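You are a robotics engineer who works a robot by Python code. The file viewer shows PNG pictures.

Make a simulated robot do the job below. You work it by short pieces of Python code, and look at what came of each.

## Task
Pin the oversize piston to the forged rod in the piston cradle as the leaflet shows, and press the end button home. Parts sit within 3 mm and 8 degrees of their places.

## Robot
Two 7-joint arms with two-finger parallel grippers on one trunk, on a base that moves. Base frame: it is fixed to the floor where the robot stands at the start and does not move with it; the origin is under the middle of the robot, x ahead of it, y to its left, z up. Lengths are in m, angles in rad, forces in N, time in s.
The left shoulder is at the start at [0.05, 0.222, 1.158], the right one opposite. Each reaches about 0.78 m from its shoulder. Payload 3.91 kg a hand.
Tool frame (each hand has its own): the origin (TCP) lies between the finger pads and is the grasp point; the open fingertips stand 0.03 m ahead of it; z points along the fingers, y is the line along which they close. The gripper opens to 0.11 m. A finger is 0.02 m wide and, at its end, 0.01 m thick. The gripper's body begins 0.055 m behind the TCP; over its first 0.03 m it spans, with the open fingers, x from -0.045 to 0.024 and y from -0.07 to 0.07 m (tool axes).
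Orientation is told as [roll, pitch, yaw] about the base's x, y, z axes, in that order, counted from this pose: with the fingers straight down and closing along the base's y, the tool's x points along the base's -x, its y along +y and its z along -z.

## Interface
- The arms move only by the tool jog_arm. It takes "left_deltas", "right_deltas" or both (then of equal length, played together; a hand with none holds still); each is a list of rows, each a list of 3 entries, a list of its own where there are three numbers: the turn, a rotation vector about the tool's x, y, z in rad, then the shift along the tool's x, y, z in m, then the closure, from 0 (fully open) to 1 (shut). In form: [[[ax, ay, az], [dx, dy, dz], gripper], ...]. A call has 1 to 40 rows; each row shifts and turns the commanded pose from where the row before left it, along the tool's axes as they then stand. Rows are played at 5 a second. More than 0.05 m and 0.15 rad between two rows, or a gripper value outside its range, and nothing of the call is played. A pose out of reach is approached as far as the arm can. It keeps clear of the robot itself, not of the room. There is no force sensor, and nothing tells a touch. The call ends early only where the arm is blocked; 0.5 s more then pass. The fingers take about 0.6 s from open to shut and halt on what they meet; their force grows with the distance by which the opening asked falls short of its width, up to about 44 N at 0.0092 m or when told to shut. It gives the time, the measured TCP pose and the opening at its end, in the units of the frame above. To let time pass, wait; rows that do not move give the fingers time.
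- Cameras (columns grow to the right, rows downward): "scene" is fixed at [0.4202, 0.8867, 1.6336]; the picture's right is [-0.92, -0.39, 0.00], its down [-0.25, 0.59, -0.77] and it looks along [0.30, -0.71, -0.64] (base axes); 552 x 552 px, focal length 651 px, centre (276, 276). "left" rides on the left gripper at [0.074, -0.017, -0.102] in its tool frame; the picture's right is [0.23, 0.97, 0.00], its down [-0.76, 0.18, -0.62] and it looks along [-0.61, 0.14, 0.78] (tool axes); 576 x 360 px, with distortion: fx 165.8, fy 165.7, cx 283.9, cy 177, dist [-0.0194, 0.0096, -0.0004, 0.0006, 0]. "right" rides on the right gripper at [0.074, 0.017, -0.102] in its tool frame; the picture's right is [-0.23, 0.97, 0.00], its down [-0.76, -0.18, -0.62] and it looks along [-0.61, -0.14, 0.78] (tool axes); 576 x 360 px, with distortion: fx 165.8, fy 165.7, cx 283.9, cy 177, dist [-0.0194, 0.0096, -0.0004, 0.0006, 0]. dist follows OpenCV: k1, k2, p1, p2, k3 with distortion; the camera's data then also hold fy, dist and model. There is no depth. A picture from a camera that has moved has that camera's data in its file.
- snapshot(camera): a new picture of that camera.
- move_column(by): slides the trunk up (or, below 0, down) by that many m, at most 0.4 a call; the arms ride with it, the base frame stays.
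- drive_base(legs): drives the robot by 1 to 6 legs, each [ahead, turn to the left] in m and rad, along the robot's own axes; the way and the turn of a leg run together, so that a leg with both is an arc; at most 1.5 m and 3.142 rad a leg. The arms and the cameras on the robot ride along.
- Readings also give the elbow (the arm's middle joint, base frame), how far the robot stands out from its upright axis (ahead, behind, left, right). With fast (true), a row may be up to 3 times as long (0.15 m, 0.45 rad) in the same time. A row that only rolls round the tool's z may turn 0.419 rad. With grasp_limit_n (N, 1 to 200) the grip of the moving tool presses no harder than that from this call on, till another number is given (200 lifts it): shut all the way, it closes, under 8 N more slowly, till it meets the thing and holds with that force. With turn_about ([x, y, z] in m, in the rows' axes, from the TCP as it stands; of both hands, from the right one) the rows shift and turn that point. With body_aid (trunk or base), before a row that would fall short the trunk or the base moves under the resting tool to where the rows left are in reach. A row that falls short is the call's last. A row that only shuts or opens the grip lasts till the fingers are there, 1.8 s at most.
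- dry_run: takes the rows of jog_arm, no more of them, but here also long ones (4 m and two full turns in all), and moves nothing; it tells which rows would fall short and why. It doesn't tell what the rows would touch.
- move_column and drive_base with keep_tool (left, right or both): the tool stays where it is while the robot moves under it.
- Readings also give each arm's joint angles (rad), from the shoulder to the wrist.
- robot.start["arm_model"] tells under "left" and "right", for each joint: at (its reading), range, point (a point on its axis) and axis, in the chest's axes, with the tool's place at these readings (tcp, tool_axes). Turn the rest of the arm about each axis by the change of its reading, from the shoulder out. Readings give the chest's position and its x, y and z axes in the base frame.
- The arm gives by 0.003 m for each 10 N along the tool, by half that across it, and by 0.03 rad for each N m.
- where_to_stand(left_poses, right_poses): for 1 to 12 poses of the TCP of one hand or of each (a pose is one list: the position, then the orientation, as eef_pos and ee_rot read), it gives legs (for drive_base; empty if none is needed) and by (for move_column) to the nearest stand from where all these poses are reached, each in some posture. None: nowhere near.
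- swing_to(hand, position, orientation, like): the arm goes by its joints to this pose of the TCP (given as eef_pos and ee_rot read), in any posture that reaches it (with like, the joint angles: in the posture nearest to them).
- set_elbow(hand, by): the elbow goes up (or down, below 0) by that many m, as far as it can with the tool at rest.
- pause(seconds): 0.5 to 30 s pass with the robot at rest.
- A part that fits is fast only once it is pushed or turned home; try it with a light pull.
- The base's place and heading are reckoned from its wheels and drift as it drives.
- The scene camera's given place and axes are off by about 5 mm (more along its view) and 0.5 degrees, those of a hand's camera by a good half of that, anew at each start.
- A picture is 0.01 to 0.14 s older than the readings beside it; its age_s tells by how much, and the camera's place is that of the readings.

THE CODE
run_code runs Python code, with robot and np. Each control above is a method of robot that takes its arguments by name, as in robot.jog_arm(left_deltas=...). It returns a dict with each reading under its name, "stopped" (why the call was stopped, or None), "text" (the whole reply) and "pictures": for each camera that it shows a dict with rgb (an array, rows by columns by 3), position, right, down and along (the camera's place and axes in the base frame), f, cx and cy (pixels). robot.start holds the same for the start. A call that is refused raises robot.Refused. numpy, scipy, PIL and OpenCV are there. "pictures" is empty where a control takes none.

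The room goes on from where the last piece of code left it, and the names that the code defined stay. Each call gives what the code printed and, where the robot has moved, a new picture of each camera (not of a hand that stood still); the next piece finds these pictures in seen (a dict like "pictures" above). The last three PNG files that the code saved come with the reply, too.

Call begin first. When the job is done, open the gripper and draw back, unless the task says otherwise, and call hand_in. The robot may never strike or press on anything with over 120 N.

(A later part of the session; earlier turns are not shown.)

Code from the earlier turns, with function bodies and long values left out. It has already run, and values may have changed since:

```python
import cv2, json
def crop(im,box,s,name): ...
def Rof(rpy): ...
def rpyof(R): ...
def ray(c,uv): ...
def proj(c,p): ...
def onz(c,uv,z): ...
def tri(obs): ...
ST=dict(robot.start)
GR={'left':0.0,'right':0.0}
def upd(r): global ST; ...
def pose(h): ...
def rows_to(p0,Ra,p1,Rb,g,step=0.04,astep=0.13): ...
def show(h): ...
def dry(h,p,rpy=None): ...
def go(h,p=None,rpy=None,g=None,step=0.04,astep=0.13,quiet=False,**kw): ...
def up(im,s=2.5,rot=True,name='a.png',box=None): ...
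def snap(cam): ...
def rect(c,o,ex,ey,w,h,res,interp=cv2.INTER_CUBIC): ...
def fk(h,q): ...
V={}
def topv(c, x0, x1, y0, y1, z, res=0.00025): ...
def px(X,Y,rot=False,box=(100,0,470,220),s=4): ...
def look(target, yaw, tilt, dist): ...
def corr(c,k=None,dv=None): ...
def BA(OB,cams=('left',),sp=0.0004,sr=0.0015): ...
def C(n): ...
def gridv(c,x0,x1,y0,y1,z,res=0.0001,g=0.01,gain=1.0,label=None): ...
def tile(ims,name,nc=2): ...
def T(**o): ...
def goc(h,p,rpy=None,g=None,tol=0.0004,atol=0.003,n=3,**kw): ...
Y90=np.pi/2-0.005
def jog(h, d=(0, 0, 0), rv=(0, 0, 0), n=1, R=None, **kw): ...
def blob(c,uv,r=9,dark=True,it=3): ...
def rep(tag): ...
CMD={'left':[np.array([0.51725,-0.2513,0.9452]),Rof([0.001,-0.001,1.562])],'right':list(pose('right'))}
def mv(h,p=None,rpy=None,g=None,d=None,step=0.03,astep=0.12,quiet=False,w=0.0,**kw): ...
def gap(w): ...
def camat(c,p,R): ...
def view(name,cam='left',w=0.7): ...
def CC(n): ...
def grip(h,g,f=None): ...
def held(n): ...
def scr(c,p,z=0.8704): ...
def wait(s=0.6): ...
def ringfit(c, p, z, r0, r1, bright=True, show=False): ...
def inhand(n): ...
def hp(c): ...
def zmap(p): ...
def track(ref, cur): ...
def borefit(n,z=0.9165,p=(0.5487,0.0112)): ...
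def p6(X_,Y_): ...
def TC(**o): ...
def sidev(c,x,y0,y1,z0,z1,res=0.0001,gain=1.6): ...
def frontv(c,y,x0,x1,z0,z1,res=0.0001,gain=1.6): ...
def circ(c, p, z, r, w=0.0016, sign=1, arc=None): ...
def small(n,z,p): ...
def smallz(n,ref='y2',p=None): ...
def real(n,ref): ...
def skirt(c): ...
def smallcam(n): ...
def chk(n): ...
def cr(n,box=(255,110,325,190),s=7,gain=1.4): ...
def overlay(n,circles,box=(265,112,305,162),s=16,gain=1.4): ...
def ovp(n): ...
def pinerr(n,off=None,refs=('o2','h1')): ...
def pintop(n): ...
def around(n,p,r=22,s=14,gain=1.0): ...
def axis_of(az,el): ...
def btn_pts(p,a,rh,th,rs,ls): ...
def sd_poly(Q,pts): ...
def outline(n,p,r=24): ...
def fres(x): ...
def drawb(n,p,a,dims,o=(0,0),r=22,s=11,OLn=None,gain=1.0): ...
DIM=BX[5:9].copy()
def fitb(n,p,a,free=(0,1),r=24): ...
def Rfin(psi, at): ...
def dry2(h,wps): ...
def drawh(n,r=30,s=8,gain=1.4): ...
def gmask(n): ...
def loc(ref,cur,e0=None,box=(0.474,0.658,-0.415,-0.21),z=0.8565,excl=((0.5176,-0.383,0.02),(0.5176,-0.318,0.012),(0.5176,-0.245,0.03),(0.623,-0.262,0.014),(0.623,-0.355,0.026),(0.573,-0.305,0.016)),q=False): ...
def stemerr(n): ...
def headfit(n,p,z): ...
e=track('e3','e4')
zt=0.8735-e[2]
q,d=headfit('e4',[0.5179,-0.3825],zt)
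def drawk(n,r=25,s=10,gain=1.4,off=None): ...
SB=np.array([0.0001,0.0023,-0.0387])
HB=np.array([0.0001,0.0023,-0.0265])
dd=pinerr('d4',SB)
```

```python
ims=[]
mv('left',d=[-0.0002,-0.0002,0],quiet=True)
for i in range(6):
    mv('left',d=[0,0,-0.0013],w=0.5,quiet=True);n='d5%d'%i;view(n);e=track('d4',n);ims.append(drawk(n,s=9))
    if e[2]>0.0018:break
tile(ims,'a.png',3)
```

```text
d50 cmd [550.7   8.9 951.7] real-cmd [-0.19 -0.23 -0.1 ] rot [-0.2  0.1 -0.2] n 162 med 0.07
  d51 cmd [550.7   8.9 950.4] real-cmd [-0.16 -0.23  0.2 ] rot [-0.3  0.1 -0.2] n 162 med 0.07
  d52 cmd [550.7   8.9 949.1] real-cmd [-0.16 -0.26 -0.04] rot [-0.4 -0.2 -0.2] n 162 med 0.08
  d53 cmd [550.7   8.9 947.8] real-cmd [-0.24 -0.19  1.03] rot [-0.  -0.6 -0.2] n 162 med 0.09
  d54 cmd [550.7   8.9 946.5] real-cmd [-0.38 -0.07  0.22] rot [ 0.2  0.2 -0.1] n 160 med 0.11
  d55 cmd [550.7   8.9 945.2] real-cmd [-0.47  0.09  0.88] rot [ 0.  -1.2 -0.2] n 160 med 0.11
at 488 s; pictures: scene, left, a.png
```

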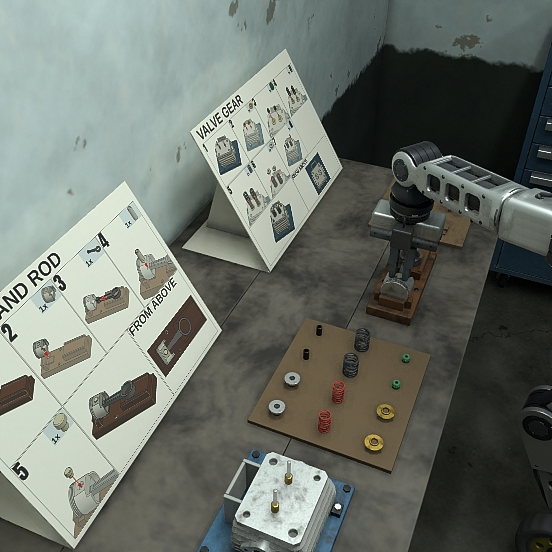

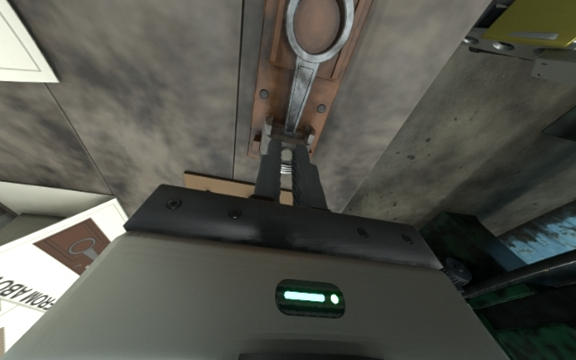

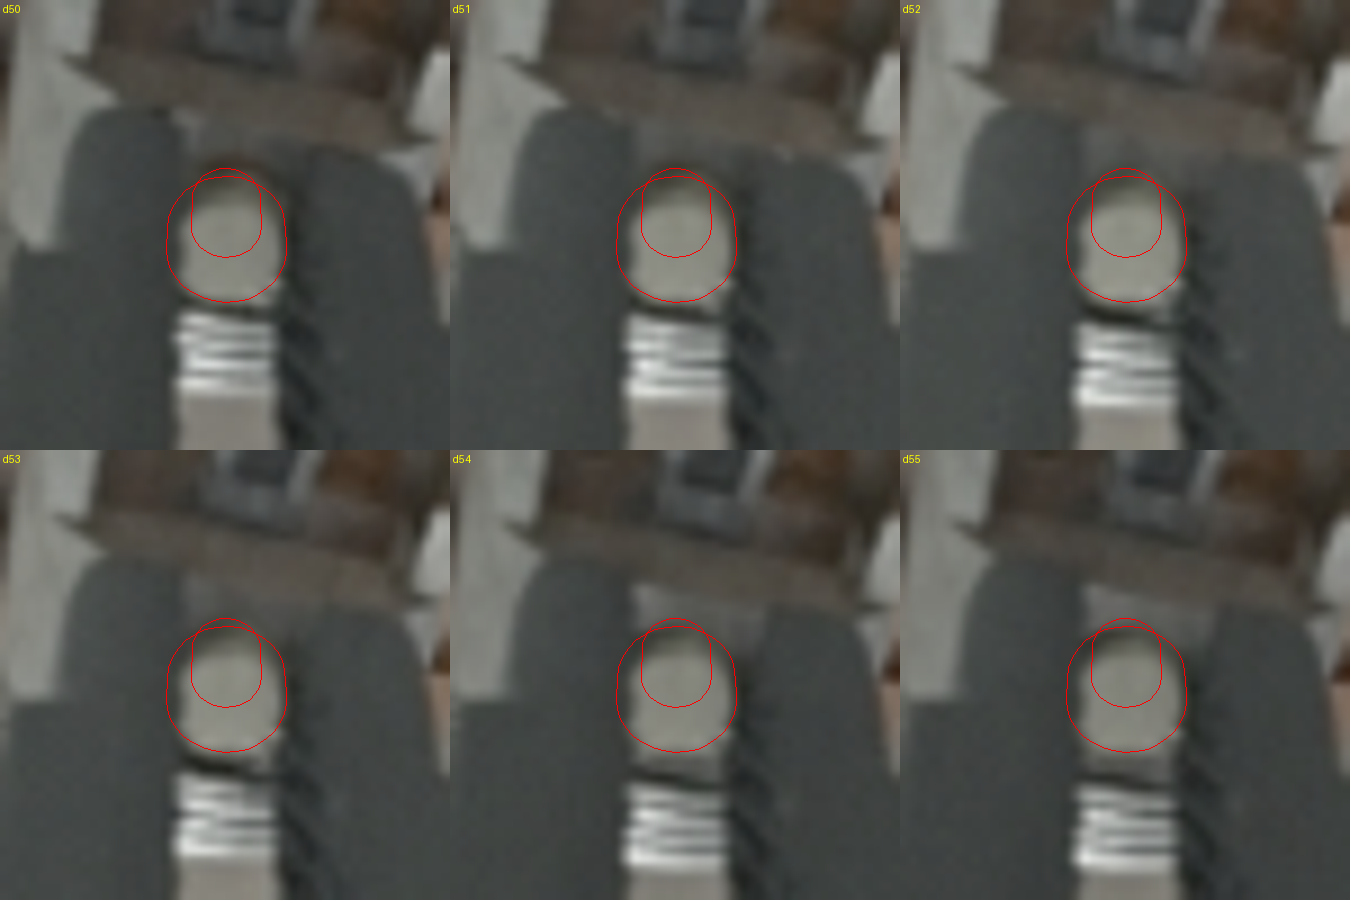

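```python
mv('left',d=[0,0,0.0012],w=0.5,quiet=True);grip('left',gap(0.019));view('d6');track('d4','d6')
mv('left',d=[0,0,0.012],step=0.003,w=0.5);view('d7');track('d4','d7')
tile([cr(n,(255,120,320,185),10,1.3) for n in ('d6','d7')],'a.png',2)
gridv(CC('d7'),0.535,0.565,-0.004,0.028,0.9158,gain=1.2,res=0.00005,g=0.005).save('b.png')
```

```text
gap 0.0189 [-1.5 -0.3 -0.7]
  d6 cmd [550.7   8.9 946.4] real-cmd [-0.45  0.39 -0.23] rot [-5.2 -3.  -0.1] n 160 med 0.11
left cmd [550.7   8.9 958.4] err [-2.1 -1.1 -0.2] rot err [-3. -2.  1.] gap 0.0189 q7 [-1.524, 1.466, -0.93] t 492.7
  d7 cmd [550.7   8.9 958.4] real-cmd [-0.35  0.31  0.16] rot [-6.2 -1.9 -0.2] n 162 med 0.1
at 493 s; pictures: scene, left, a.png, b.png
```

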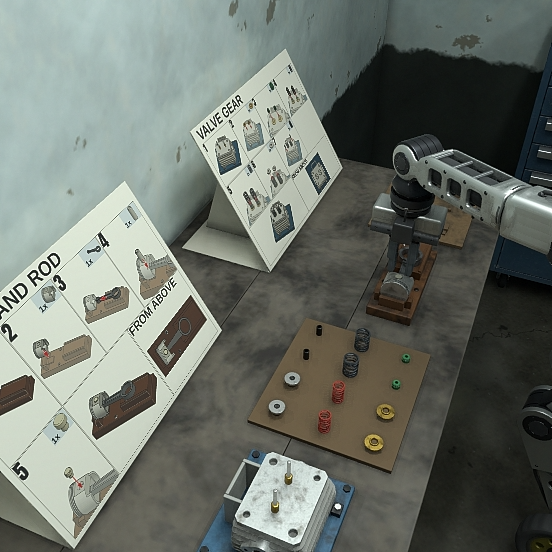

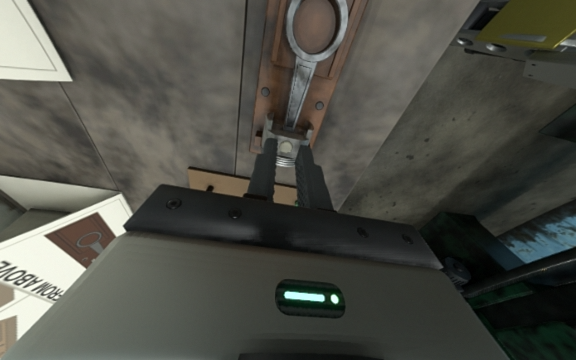

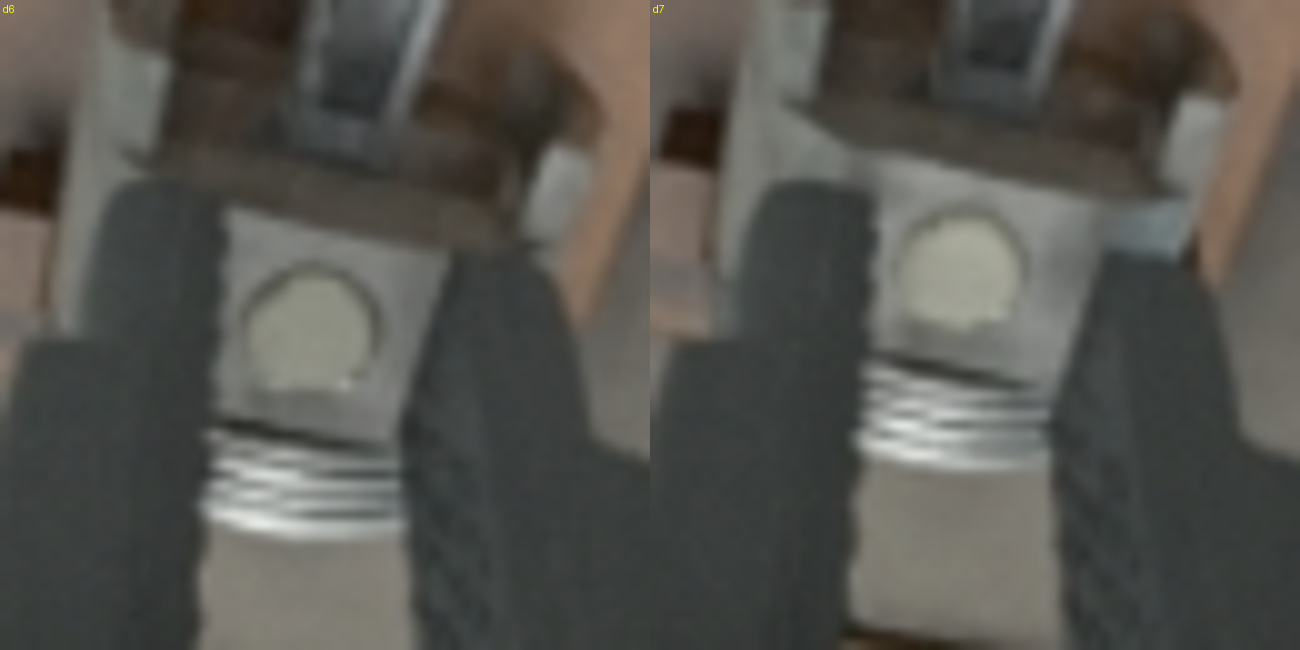

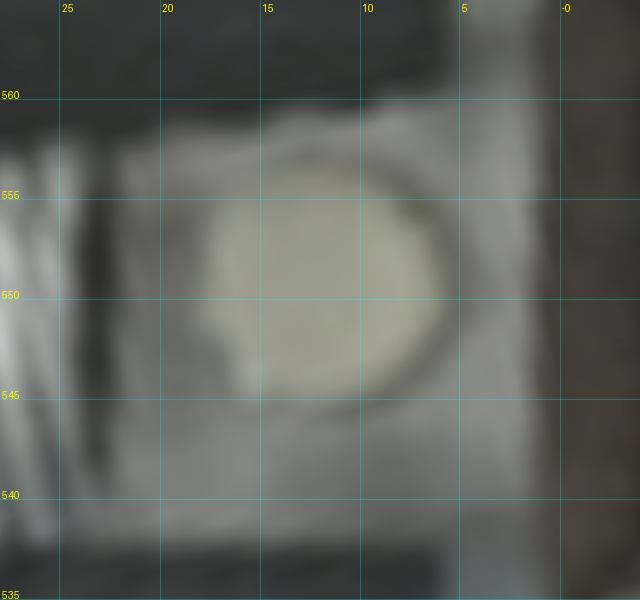

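```python
grip('left',1.0,44);wait(0.6)
mv('left',[0.5507,0.0093,0.951],step=0.002,w=0.5);view('pr0');track('d4','pr0')
for z in (0.949,0.9475,0.946,0.944,0.942,0.940,0.938):
    p0=CMD['left'][0].copy();p=np.array([0.5507,0.0093,z]);r=upd(robot.jog_arm(left_deltas=rows_to(p0,CMD['left'][1],p,CMD['left'][1],1.0,0.001)));CMD['left'][0]=p
    n='pr%d'%round(z*1e4);view(n);e=track('d4',n);print('      real z',round((z+e[2])*1000,2),'read',ST['left_eef_pos'])
    if r['stopped']:print(r['text']);break
```

```text
gap 0.0 [-2.1 -1.1 -0.3]
left cmd [550.7   9.3 951. ] err [-1.7 -1.5  0.6] rot err [-3. -1.  1.] gap 0.0 q7 [-1.531, 1.449, -0.929] t 497.2
  pr0 cmd [550.7   9.3 951. ] real-cmd [-0.34 -0.14  0.49] rot [-5.2 -2.4  0.1] n 162 med 0.08
  pr9490 cmd [550.7   9.3 949. ] real-cmd [-0.29 -0.13 -0.27] rot [-5.2 -2.3 -0. ] n 162 med 0.09
      real z 948.73 read [0.5478, 0.0082, 0.9489]
  pr9475 cmd [550.7   9.3 947.5] real-cmd [-0.33 -0.11  0.2 ] rot [-5.3 -2.8  0. ] n 162 med 0.11
      real z 947.7 read [0.5496, 0.0079, 0.9476]
  pr9460 cmd [550.7   9.3 946. ] real-cmd [-0.27 -0.22  1.62] rot [-4.5 -3.9  0. ] n 162 med 0.1
      real z 947.62 read [0.5496, 0.0078, 0.9476]
  pr9440 cmd [550.7   9.3 944. ] real-cmd [-0.2  -0.45  3.57] rot [-3.  -5.1  0.4] n 162 med 0.1
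      real z 947.57 read [0.5497, 0.0076, 0.9475]
  pr9420 cmd [550.7   9.3 942. ] real-cmd [-0.22 -0.43  5.59] rot [-2.9 -6.   0.7] n 162 med 0.09
      real z 947.59 read [0.5497, 0.0076, 0.9475]
  pr9400 cmd [550.7   9.3 940. ] real-cmd [-0.22 -0.5   7.55] rot [-2.3 -7.1  0.9] n 160 med 0.09
      real z 947.55 read [0.5497, 0.0076, 0.9475]
  pr9380 cmd [550.7   9.3 938. ] real-cmd [-0.34 -0.39  9.54] rot [-4.1 -9.9  0.1] n 162 med 0.1
      real z 947.54 read [0.5496, 0.0077, 0.9474]
at 508 s; pictures: scene, left
```

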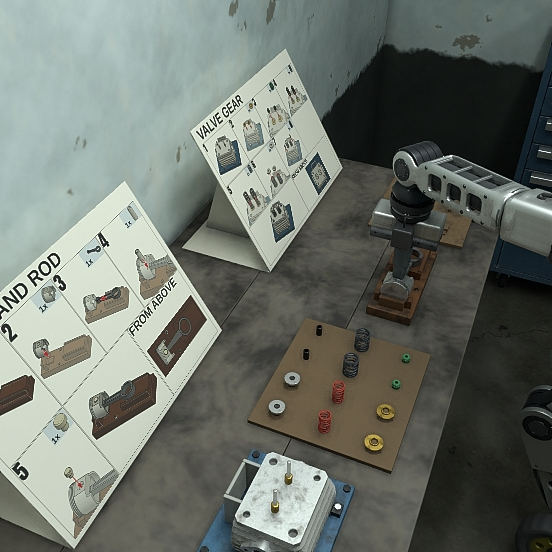

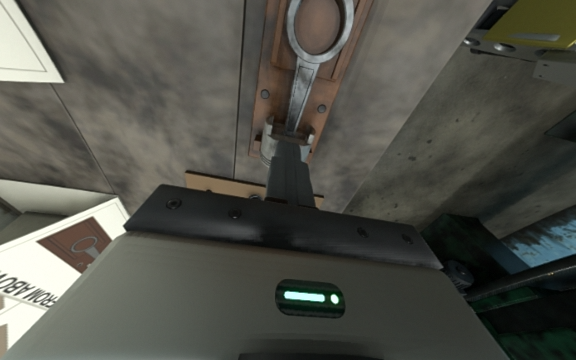

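```python
for z in (0.936,0.934):
    p0=CMD['left'][0].copy();p=np.array([0.5507,0.0093,z]);r=upd(robot.jog_arm(left_deltas=rows_to(p0,CMD['left'][1],p,CMD['left'][1],1.0,0.001)));CMD['left'][0]=p
    n='pr%d'%round(z*1e4);view(n);e=track('d4',n);print('      real z',round((z+e[2])*1000,2),'read',ST['left_eef_pos'])
    if r['stopped']:print(r['text']);break
if not r['stopped']:
    mv('left',[0.5507,0.0093,0.9584],step=0.003,w=0.5);grip('left',gap(0.019));view('pa');track('d4','pa')
    tile([gridv(CC(n),0.535,0.565,-0.004,0.028,0.9158,gain=1.2,res=0.00005,g=0.005,label=n) for n in ('d7','pa')],'a.png')
```

```text
pr9360 cmd [550.7   9.3 936. ] real-cmd [-0.47 -0.48 11.53] rot [ -2.4 -13.6   0.3] n 162 med 0.12
      real z 947.53 read [0.5495, 0.0076, 0.9474]
  pr9340 cmd [550.7   9.3 934. ] real-cmd [-0.36 -0.46 13.45] rot [ -2.8 -12.1   0.5] n 161 med 0.13
      real z 947.45 read [0.5496, 0.0076, 0.9474]
left cmd [550.7   9.3 958.4] err [-0.8  0.1 -1.3] rot err [-4. -3.  1.] gap 0.0 q7 [-1.525, 1.456, -0.93] t 513.3
gap 0.019 [-0.8  0.1 -1.2]
  pa cmd [550.7   9.3 958.4] real-cmd [-0.29 -0.13 -0.39] rot [-5.7 -1.7  0.3] n 161 med 0.15
at 516 s; pictures: scene, left, a.png
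```

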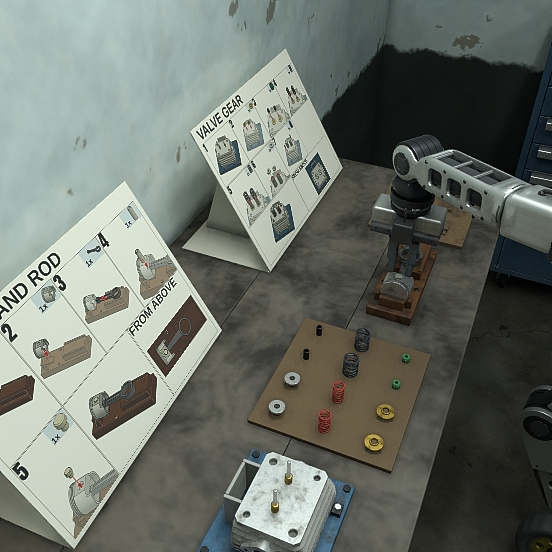

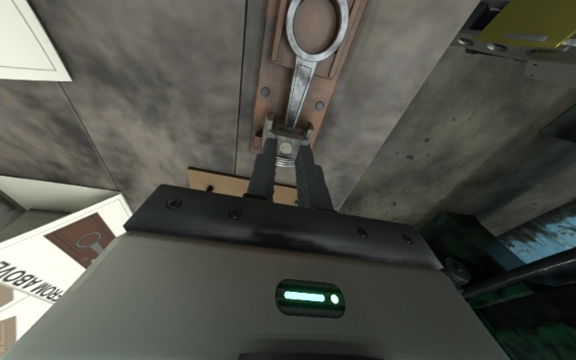

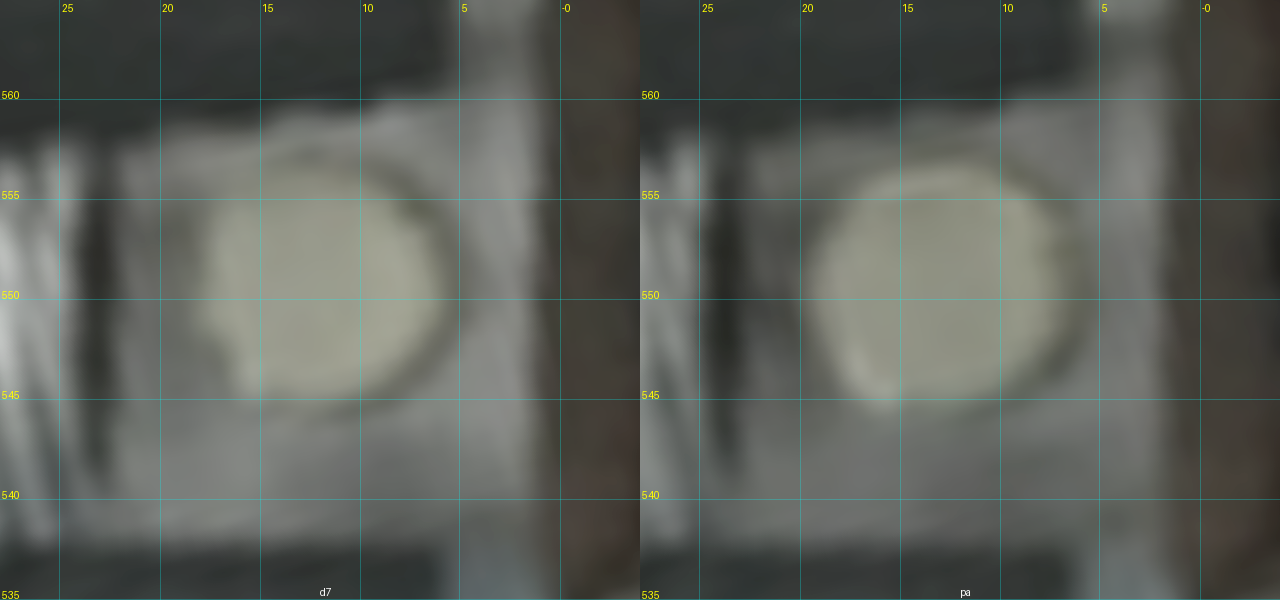

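```python
def bh(n):
    c,e=real(n,'d4');q,d=circ(c,[0.5503,0.0125],0.9175,0.006,0.0015,-1,arc=(-1.2,1.2))
    im=topv(c,0.5465,0.552,-0.004,0.005,0.9158,0.0001).astype(np.float32).mean(2).mean(0);g=cv2.GaussianBlur(np.gradient(im)[None],(0,0),3)[0]
    print('    real z',round((V[n]['cmd'][0][2]+e[2])*1000,2),'flat edge y',round(5-np.argmin(g)*0.1,2),'gap',V[n]['gap']);return c
mv('left',[0.5507,0.0093,0.9464],step=0.002,w=0.5);view('pb');c0=bh('pb')
grip('left',1.0,3);wait(1.5);view('pc');c1=bh('pc')
mv('left',d=[0,0,0.0025],step=0.0007,w=0.5);view('pd');c2=bh('pd')
tile([gridv(c,0.520,0.580,-0.03,0.04,0.9158,gain=1.4,res=0.00014,g=0.005,label=n) for c,n in ((c0,'pb'),(c1,'pc'),(c2,'pd'))],'a.png',3)
```

```text
left cmd [550.7   9.3 946.4] err [-0.7 -0.9 -0.6] rot err [-4. -3.  1.] gap 0.019 q7 [-1.538, 1.426, -0.93] t 517.8
  pb cmd [550.7   9.3 946.4] real-cmd [-0.44  0.17 -0.3 ] rot [-5.3 -3.3 -0.1] n 160 med 0.1
    real z 946.1 flat edge y 1.4 gap 0.019
gap 0.0127 [-0.7 -1.  -0.7]
  pc cmd [550.7   9.3 946.4] real-cmd [-0.41  0.12 -0.45] rot [-4.3 -3.2 -0.3] n 160 med 0.11
    real z 945.95 flat edge y 1.3 gap 0.0127
left cmd [550.7   9.3 948.9] err [-1.3 -1.4  0. ] rot err [-3. -3.  1.] gap 0.0002 q7 [-1.538, 1.431, -0.929] t 524.5
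  pd cmd [550.7   9.3 948.9] real-cmd [-0.43  0.11 -0.69] rot [-4.7 -4.3 -0.1] n 162 med 0.09
    real z 948.21 flat edge y -3.9 gap 0.0002
at 525 s; pictures: scene, left, a.png
```

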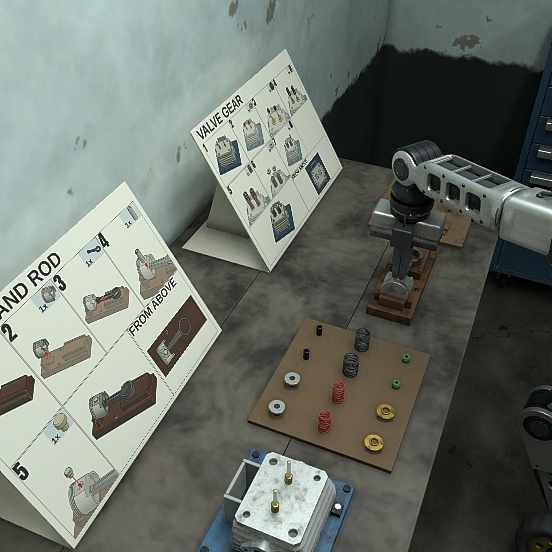

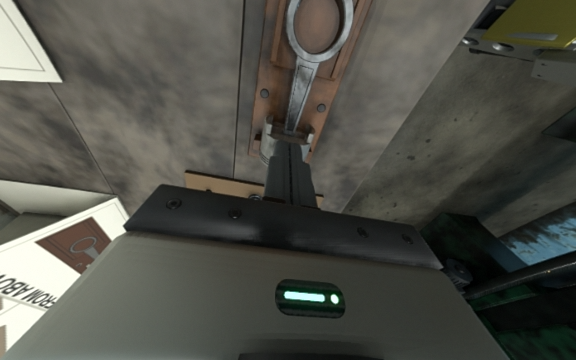

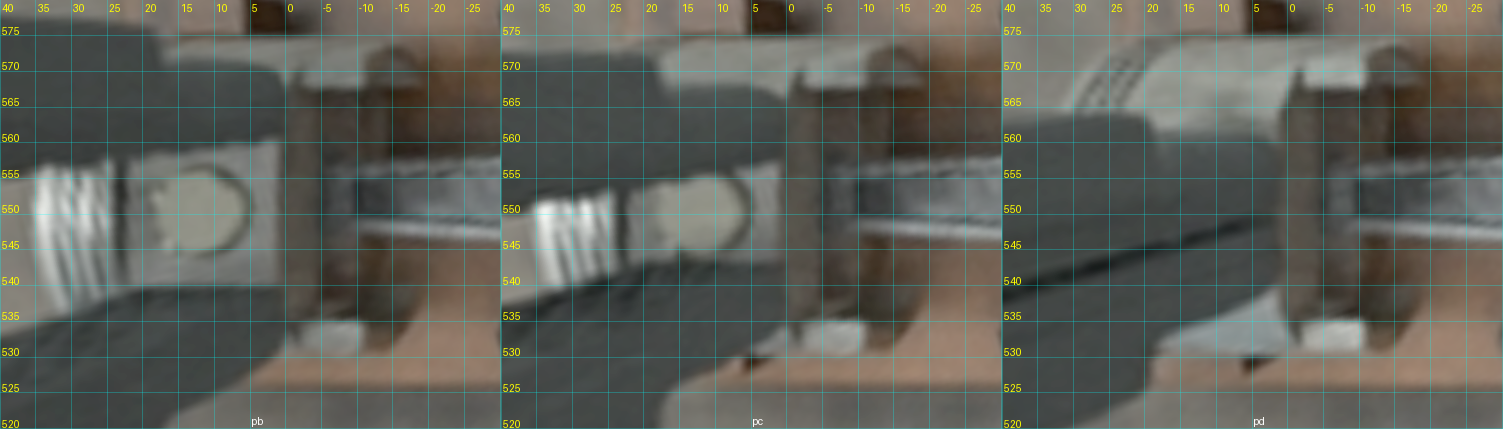

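```python
p0=CMD['left'][0].copy();p=np.array([0.5507,0.0093,0.940]);r=upd(robot.jog_arm(left_deltas=rows_to(p0,CMD['left'][1],p,CMD['left'][1],1.0,0.001),grasp_limit_n=200));CMD['left'][0]=p
view('pe');e=track('d4','pe');print('real z',940+e[2]*1000)
mv('left',[0.5507,0.0093,0.975],step=0.004,w=0.5);grip('left',0.0)
mv('left',[0.531,0.035,0.985],w=0.5);view('F1')
mv('left',[0.55,-0.03,0.99],[0,0,0],quiet=True)
mv('left',[0.55,-0.02,0.965],[0,-0.5,0],w=0.5);view('F2')
gridv(CC('F1'),0.505,0.595,-0.10,0.055,0.905,gain=1.2,res=0.00011).save('a.png')
up(V['F2']['rgb'],box=(170,10,400,170),s=6,name='b.png',rot=True)
for z in (0.9015,):print('big end',ringfit(CC('F1'),[0.549,-0.081],z,0.017,0.0215),ringfit(CC('F2'),[0.549,-0.081],z,0.017,0.0215))
```

```text
pe cmd [550.7   9.3 940. ] real-cmd [-0.47 -0.18  8.09] rot [-1.5 -8.5  1. ] n 161 med 0.09
real z 948.0903890697318
left cmd [550.7   9.3 975. ] err [-1.1 -0.7 -0.7] rot err [-3. -2.  1.] gap 0.0003 q7 [-1.515, 1.506, -0.93] t 530.6
gap 0.11 [-1.1 -0.8 -0.9]
left cmd [531.  35. 985.] err [-2.7 -1.6 -1.8] rot err [-3. -2.  1.] gap 0.11 q7 [-1.527, 1.559, -0.976] t 533.8
left cmd [550. -20. 965.] err [-0.5 -1.9 -0.9] rot err [-5. -2. -1.] gap 0.11 q7 [-2.03, 1.169, -2.157] t 539.7
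big end (array([ 0.5511, -0.0806,  0.9015]), 0.2) (array([ 0.5511, -0.081 ,  0.9015]), 0.55)
at 540 s; pictures: scene, left, a.png, b.png
```

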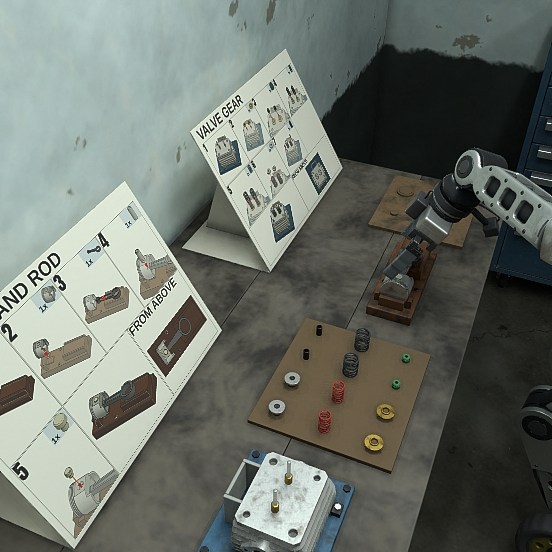

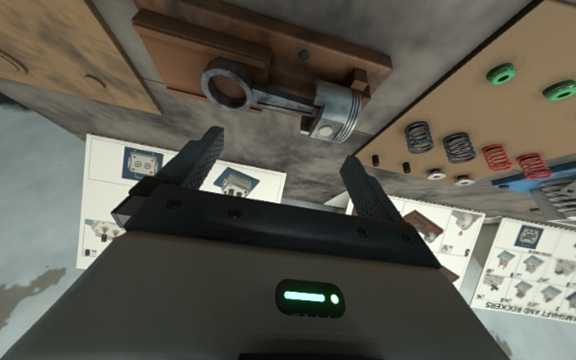

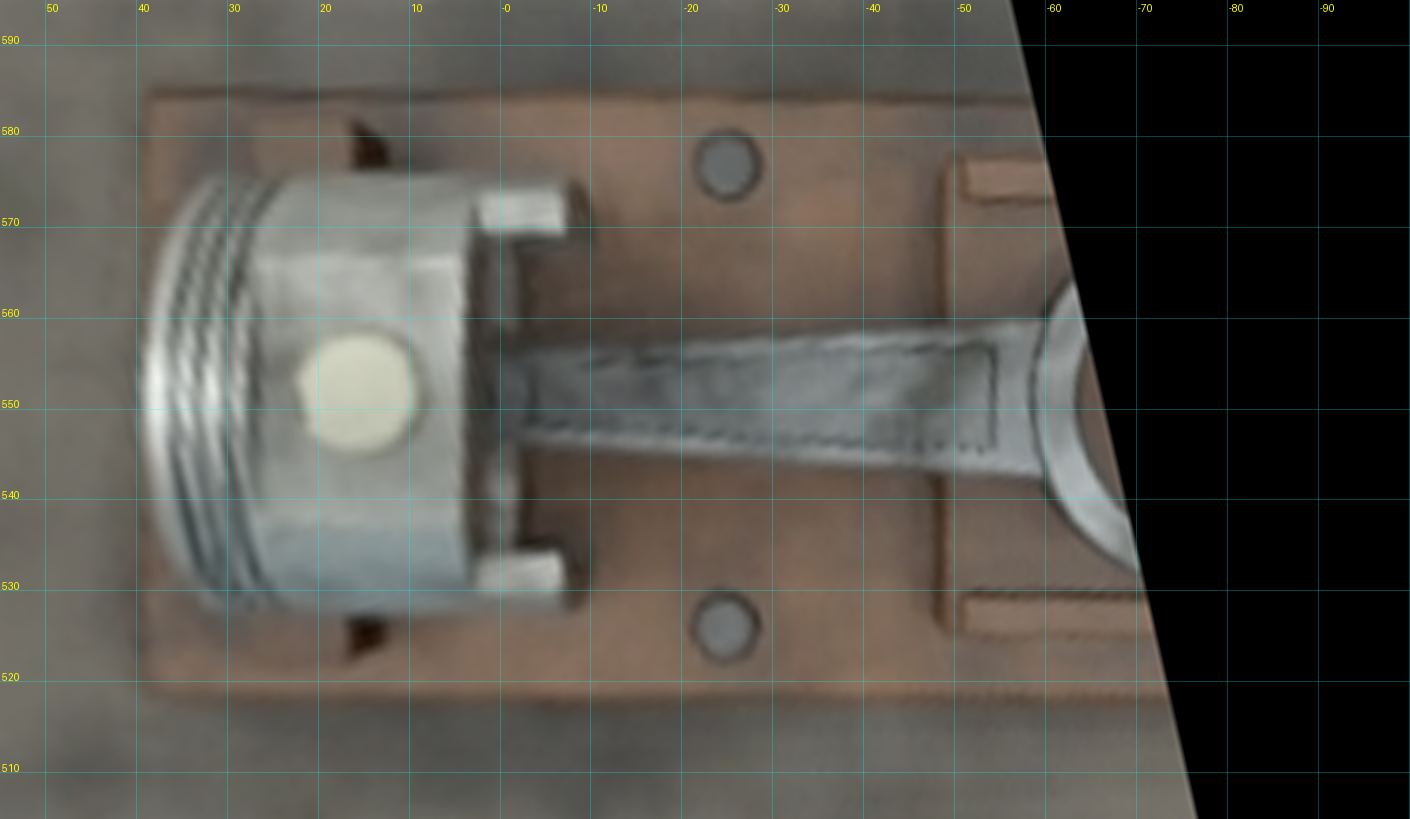

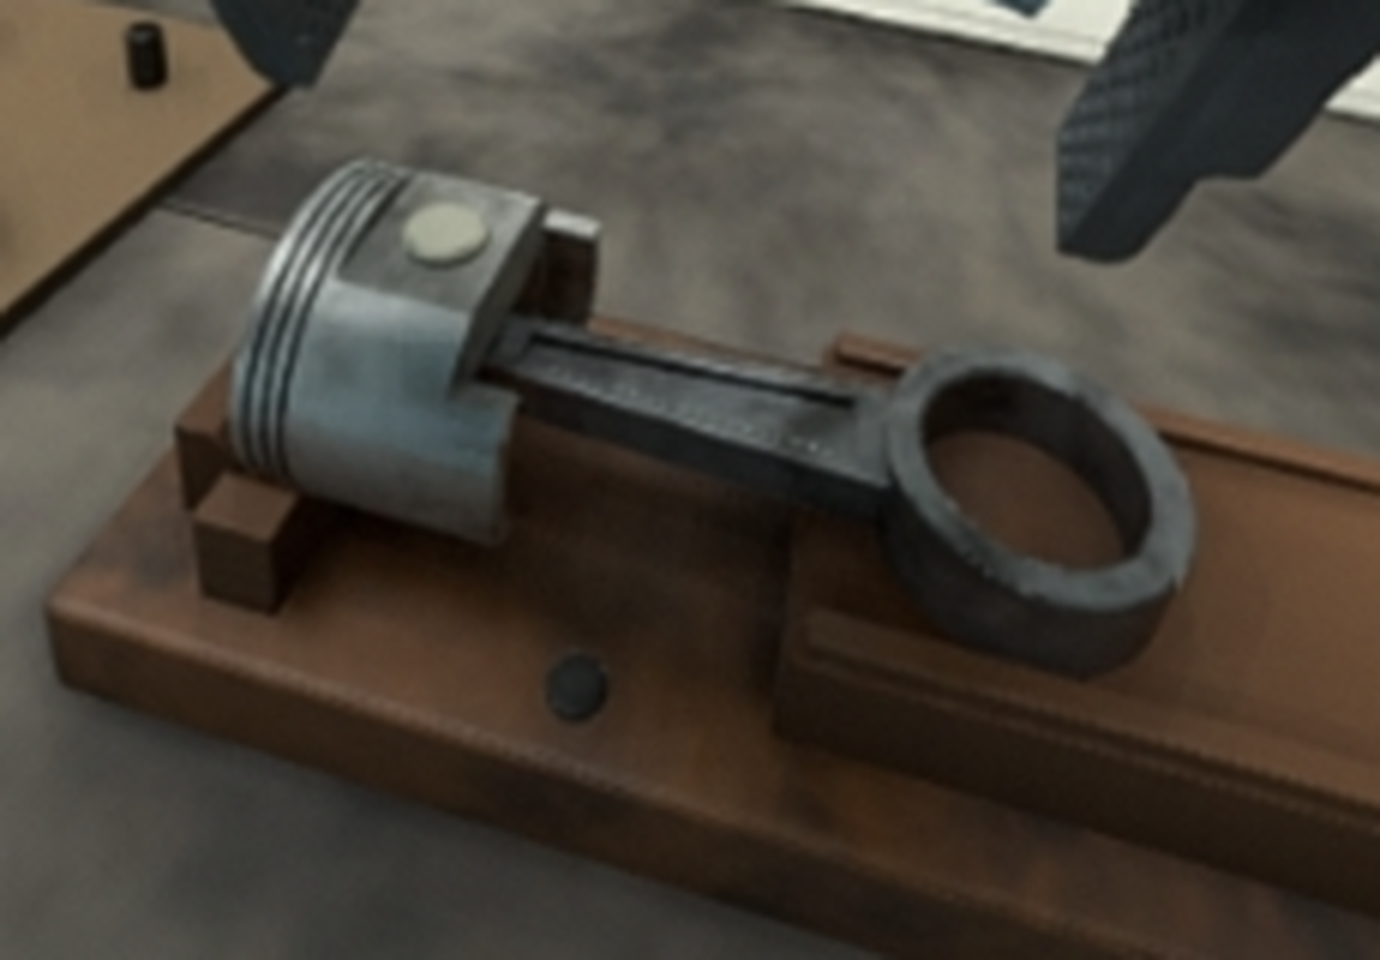

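```python
mv('left',[0.55,-0.02,0.99],[0,0,0],quiet=True)
mv('left',[0.5507,0.0093,0.985],[0,0,Y90],g=gap(0.019),w=0.5,quiet=True)
mv('left',[0.5507,0.0093,0.962],step=0.005,w=0.5);view('G0');e=track('d4','G0')
XY=np.array([0.5507,0.0093])+np.array([-0.0003,-0.0001])-e[:2];print(XY)
def push(z,n):
    p0=CMD['left'][0].copy();p=np.r_[XY,z];r=upd(robot.jog_arm(left_deltas=rows_to(p0,CMD['left'][1],p,CMD['left'][1],GR['left'],0.0015)));CMD['left'][0]=p
    view(n);e=track('d4',n);print('      real z',round((z+e[2])*1000,2),'read',ST['left_eef_pos'],r['stopped'])
for z in (0.952,0.947,0.945,0.9435): push(z,'G1')
push(0.953,'G2');grip('left',1.0);wait(0.6)
for z in (0.948,0.946,0.940,0.935): push(z,'G3')
push(0.960,'G4')
```

```text
left cmd [550.7   9.3 962. ] err [-2.5 -1.9 -0.5] rot err [ 1. -1. -3.] gap 0.0184 q7 [-1.538, 1.503, -0.929] t 547.4
  G0 cmd [550.7   9.3 962. ] real-cmd [-0.98 -0.15  0.01] rot [ 0.  -2.9 -3.6] n 162 med 0.14
[0.5514 0.0093]
  G1 cmd [551.4   9.3 952. ] real-cmd [-0.77 -0.23 -0.61] rot [ 0.7 -3.8 -3.7] n 162 med 0.09
      real z 951.39 read [0.5496, 0.0079, 0.9513] None
  G1 cmd [551.4   9.3 947. ] real-cmd [-0.56 -1.16 -0.87] rot [ 1.1 -3.4 -3.3] n 162 med 0.11
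      real z 946.13 read [0.5495, 0.0072, 0.946] None
  G1 cmd [551.4   9.3 945. ] real-cmd [-0.59 -1.1   1.07] rot [ 0.8 -4.2 -3.5] n 162 med 0.1
      real z 946.07 read [0.5495, 0.0072, 0.946] None
  G1 cmd [551.4   9.3 943.5] real-cmd [-0.58 -1.09  2.59] rot [ 0.5 -4.  -3.3] n 162 med 0.1
      real z 946.09 read [0.5495, 0.0072, 0.946] None
  G2 cmd [551.4   9.3 953. ] real-cmd [-0.45 -0.59 -0.8 ] rot [ 0.5 -3.7 -3.4] n 162 med 0.07
      real z 952.2 read [0.5489, 0.0083, 0.9521] None
gap 0.0001 [-2.5 -1.  -0.9]
  G3 cmd [551.4   9.3 948. ] real-cmd [-0.55 -0.55  0.32] rot [ 0.9 -4.3 -3.4] n 158 med 0.13
      real z 948.32 read [0.5496, 0.0076, 0.949] None
  G3 cmd [551.4   9.3 946. ] real-cmd [-0.61 -0.62  2.21] rot [ 1.8 -5.8 -3.2] n 162 med 0.1
      real z 948.21 read [0.5496, 0.0075, 0.9489] None
  G3 cmd [551.4   9.3 940. ] real-cmd [-0.66 -0.76  8.15] rot [ 3.7 -9.2 -2.5] n 162 med 0.09
      real z 948.15 read [0.5495, 0.0074, 0.9488] None
  G3 cmd [551.4   9.3 935. ] real-cmd [-0.64 -0.99 13.13] rot [  6.5 -11.8  -2.2] n 162 med 0.13
      real z 948.13 read [0.5495, 0.0073, 0.9487] None
  G4 cmd [551.4   9.3 960. ] real-cmd [-0.32 -0.   -0.02] rot [ 0.1 -2.9 -3.6] n 162 med 0.1
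      real z 959.98 read [0.5497, 0.0083, 0.9593] None
at 570 s; pictures: scene, left
```

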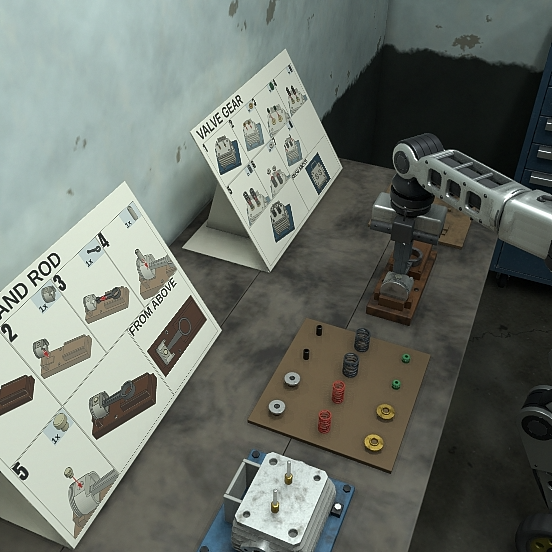

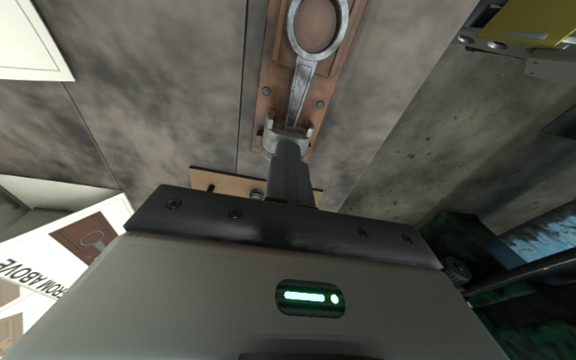

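```python
grip('left',gap(0.019));push(0.9584,'G5')
cs={n:real(n,'d4')[0] for n in ('d7','pa','G5')}
for n,c in cs.items():
    im=topv(c,0.547,0.5525,-0.003,0.028,0.9158,0.0001).astype(np.float32);L=im.mean(2).mean(0);Yc=(im[...,1]-im[...,2]).mean(0)
    gL=cv2.GaussianBlur(np.gradient(L)[None],(0,0),3)[0];gY=cv2.GaussianBlur(np.gradient(Yc)[None],(0,0),3)[0];y=28-np.arange(len(L))*0.1
    f=lambda g,a,b:y[(y>a)&(y<b)][np.argmax(g[(y>a)&(y<b)])]
    print(n,'flat front',round(f(-gL,-1,3.5),2),'belt',round(f(-gL,23,26),2),'button near',round(f(-gL,4.5,9),2),round(f(-gY,4,9),2),'button far',round(f(gL,16,21),2),round(f(gY,16,21),2))
tile([gridv(c,0.535,0.565,-0.004,0.028,0.9158,gain=1.2,res=0.000065,g=0.005,label=n) for n,c in cs.items()],'a.png',3)
```

```text
gap 0.0193 [-1.7 -1.  -0.7]
  G5 cmd [551.4   9.3 958.4] real-cmd [-0.34 -0.04  0.05] rot [ 0.1 -3.  -3.7] n 162 med 0.1
      real z 958.45 read [0.5504, 0.0078, 0.9571] None
  d7 cmd [550.7   8.9 958.4] real-cmd [-0.35  0.31  0.16] rot [-6.2 -1.9 -0.2] n 162 med 0.1
  pa cmd [550.7   9.3 958.4] real-cmd [-0.29 -0.13 -0.39] rot [-5.7 -1.7  0.3] n 161 med 0.15
  G5 cmd [551.4   9.3 958.4] real-cmd [-0.34 -0.04  0.05] rot [ 0.1 -3.  -3.7] n 162 med 0.1
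d7 flat front 1.5 belt 24.5 button near 6.6 5.8 button far 17.8 18.4
pa flat front 1.5 belt 24.4 button near 6.9 5.5 button far 18.7 19.2
G5 flat front 1.4 belt 24.4 button near 6.6 5.7 button far 18.2 18.7
at 573 s; pictures: scene, left, a.png
```

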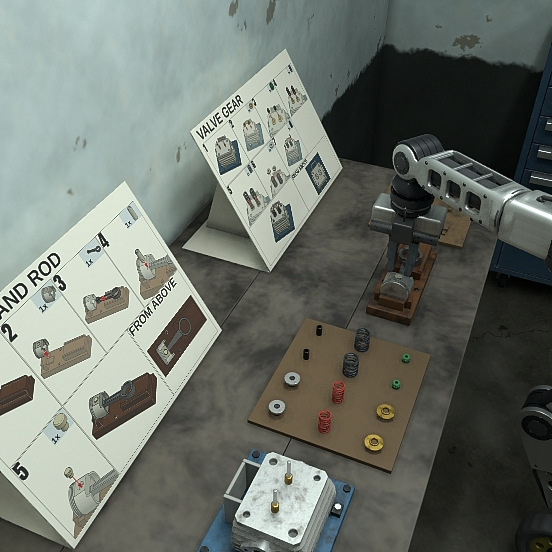

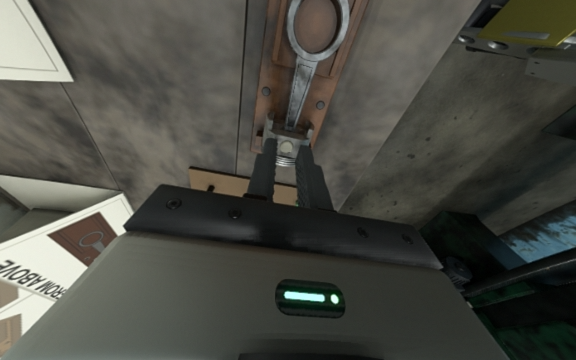

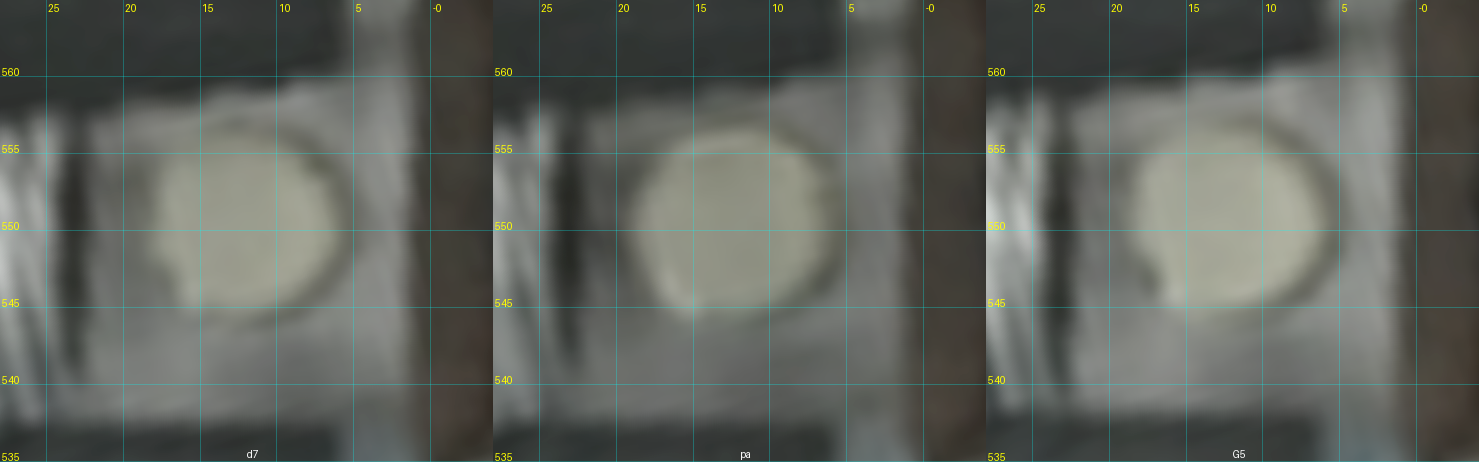

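```python
mv('left',d=[0,0,0.06],step=0.015,quiet=True);grip('left',0.0)
mv('left',[0.44,-0.10,1.13],[0,0,0.2],w=1.0);view('end')
s=snap('scene');crop(s['rgb'],(340,160,510,340),6,'a.png');print(ST['left_finger_gap'],ST['right_finger_gap'])
```

```text
gap 0.1097 [-3.7 -0.5  0. ]
left cmd [ 440. -100. 1130.] err [-1.3  0.   0.3] rot err [-4. -2.  5.] gap 0.1097 q7 [-1.162, 1.894, -1.728] t 580.4
0.1097 0.1099
at 581 s; pictures: scene, left, a.png
```

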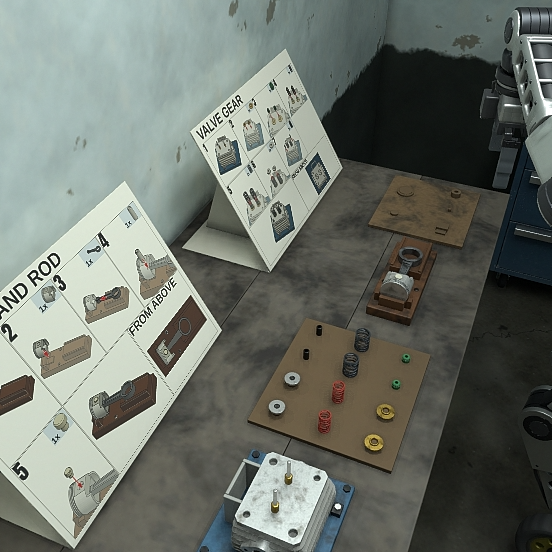

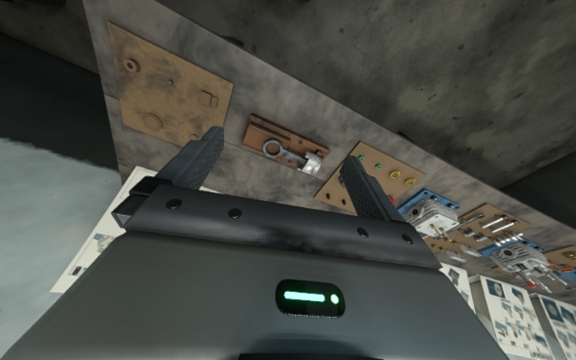

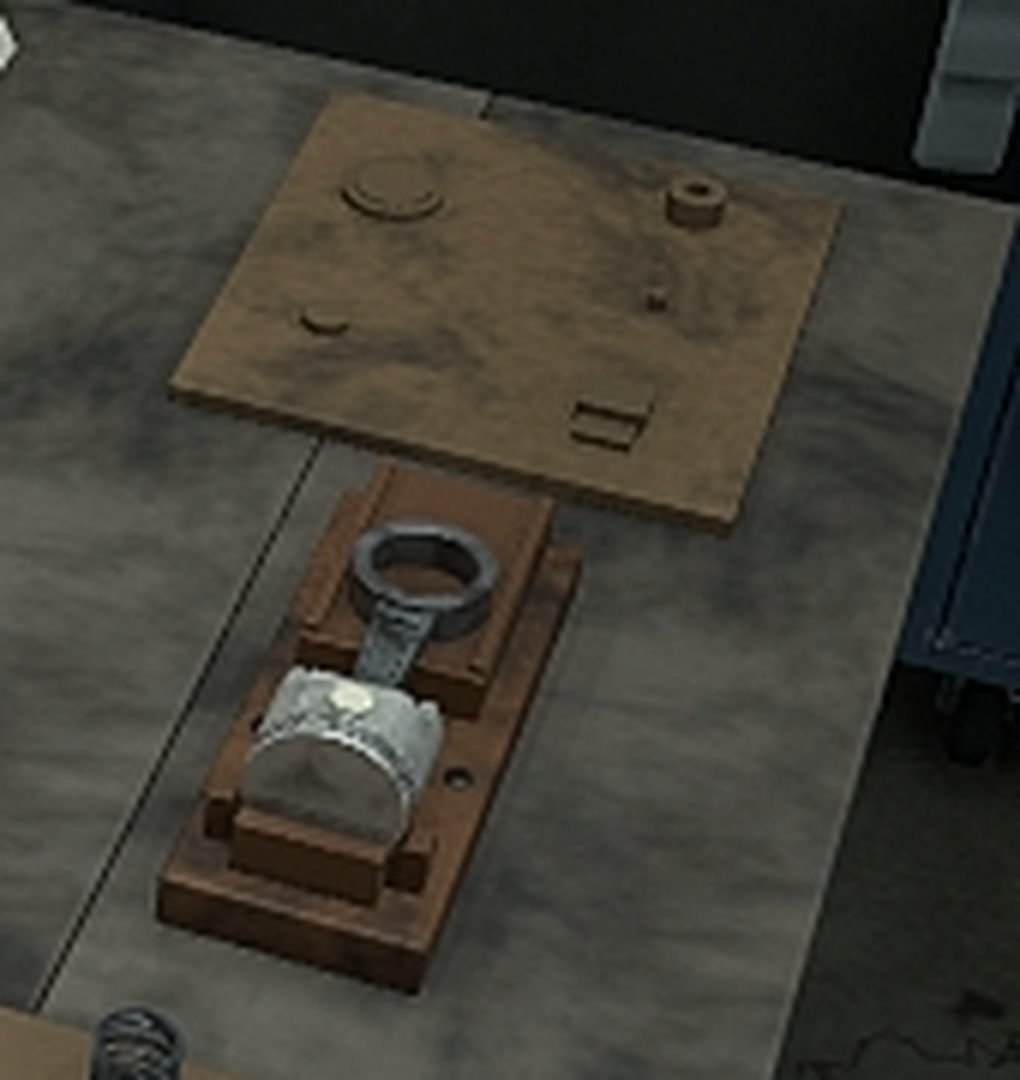

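Request:
hand_in()

```text
Handed in.
```

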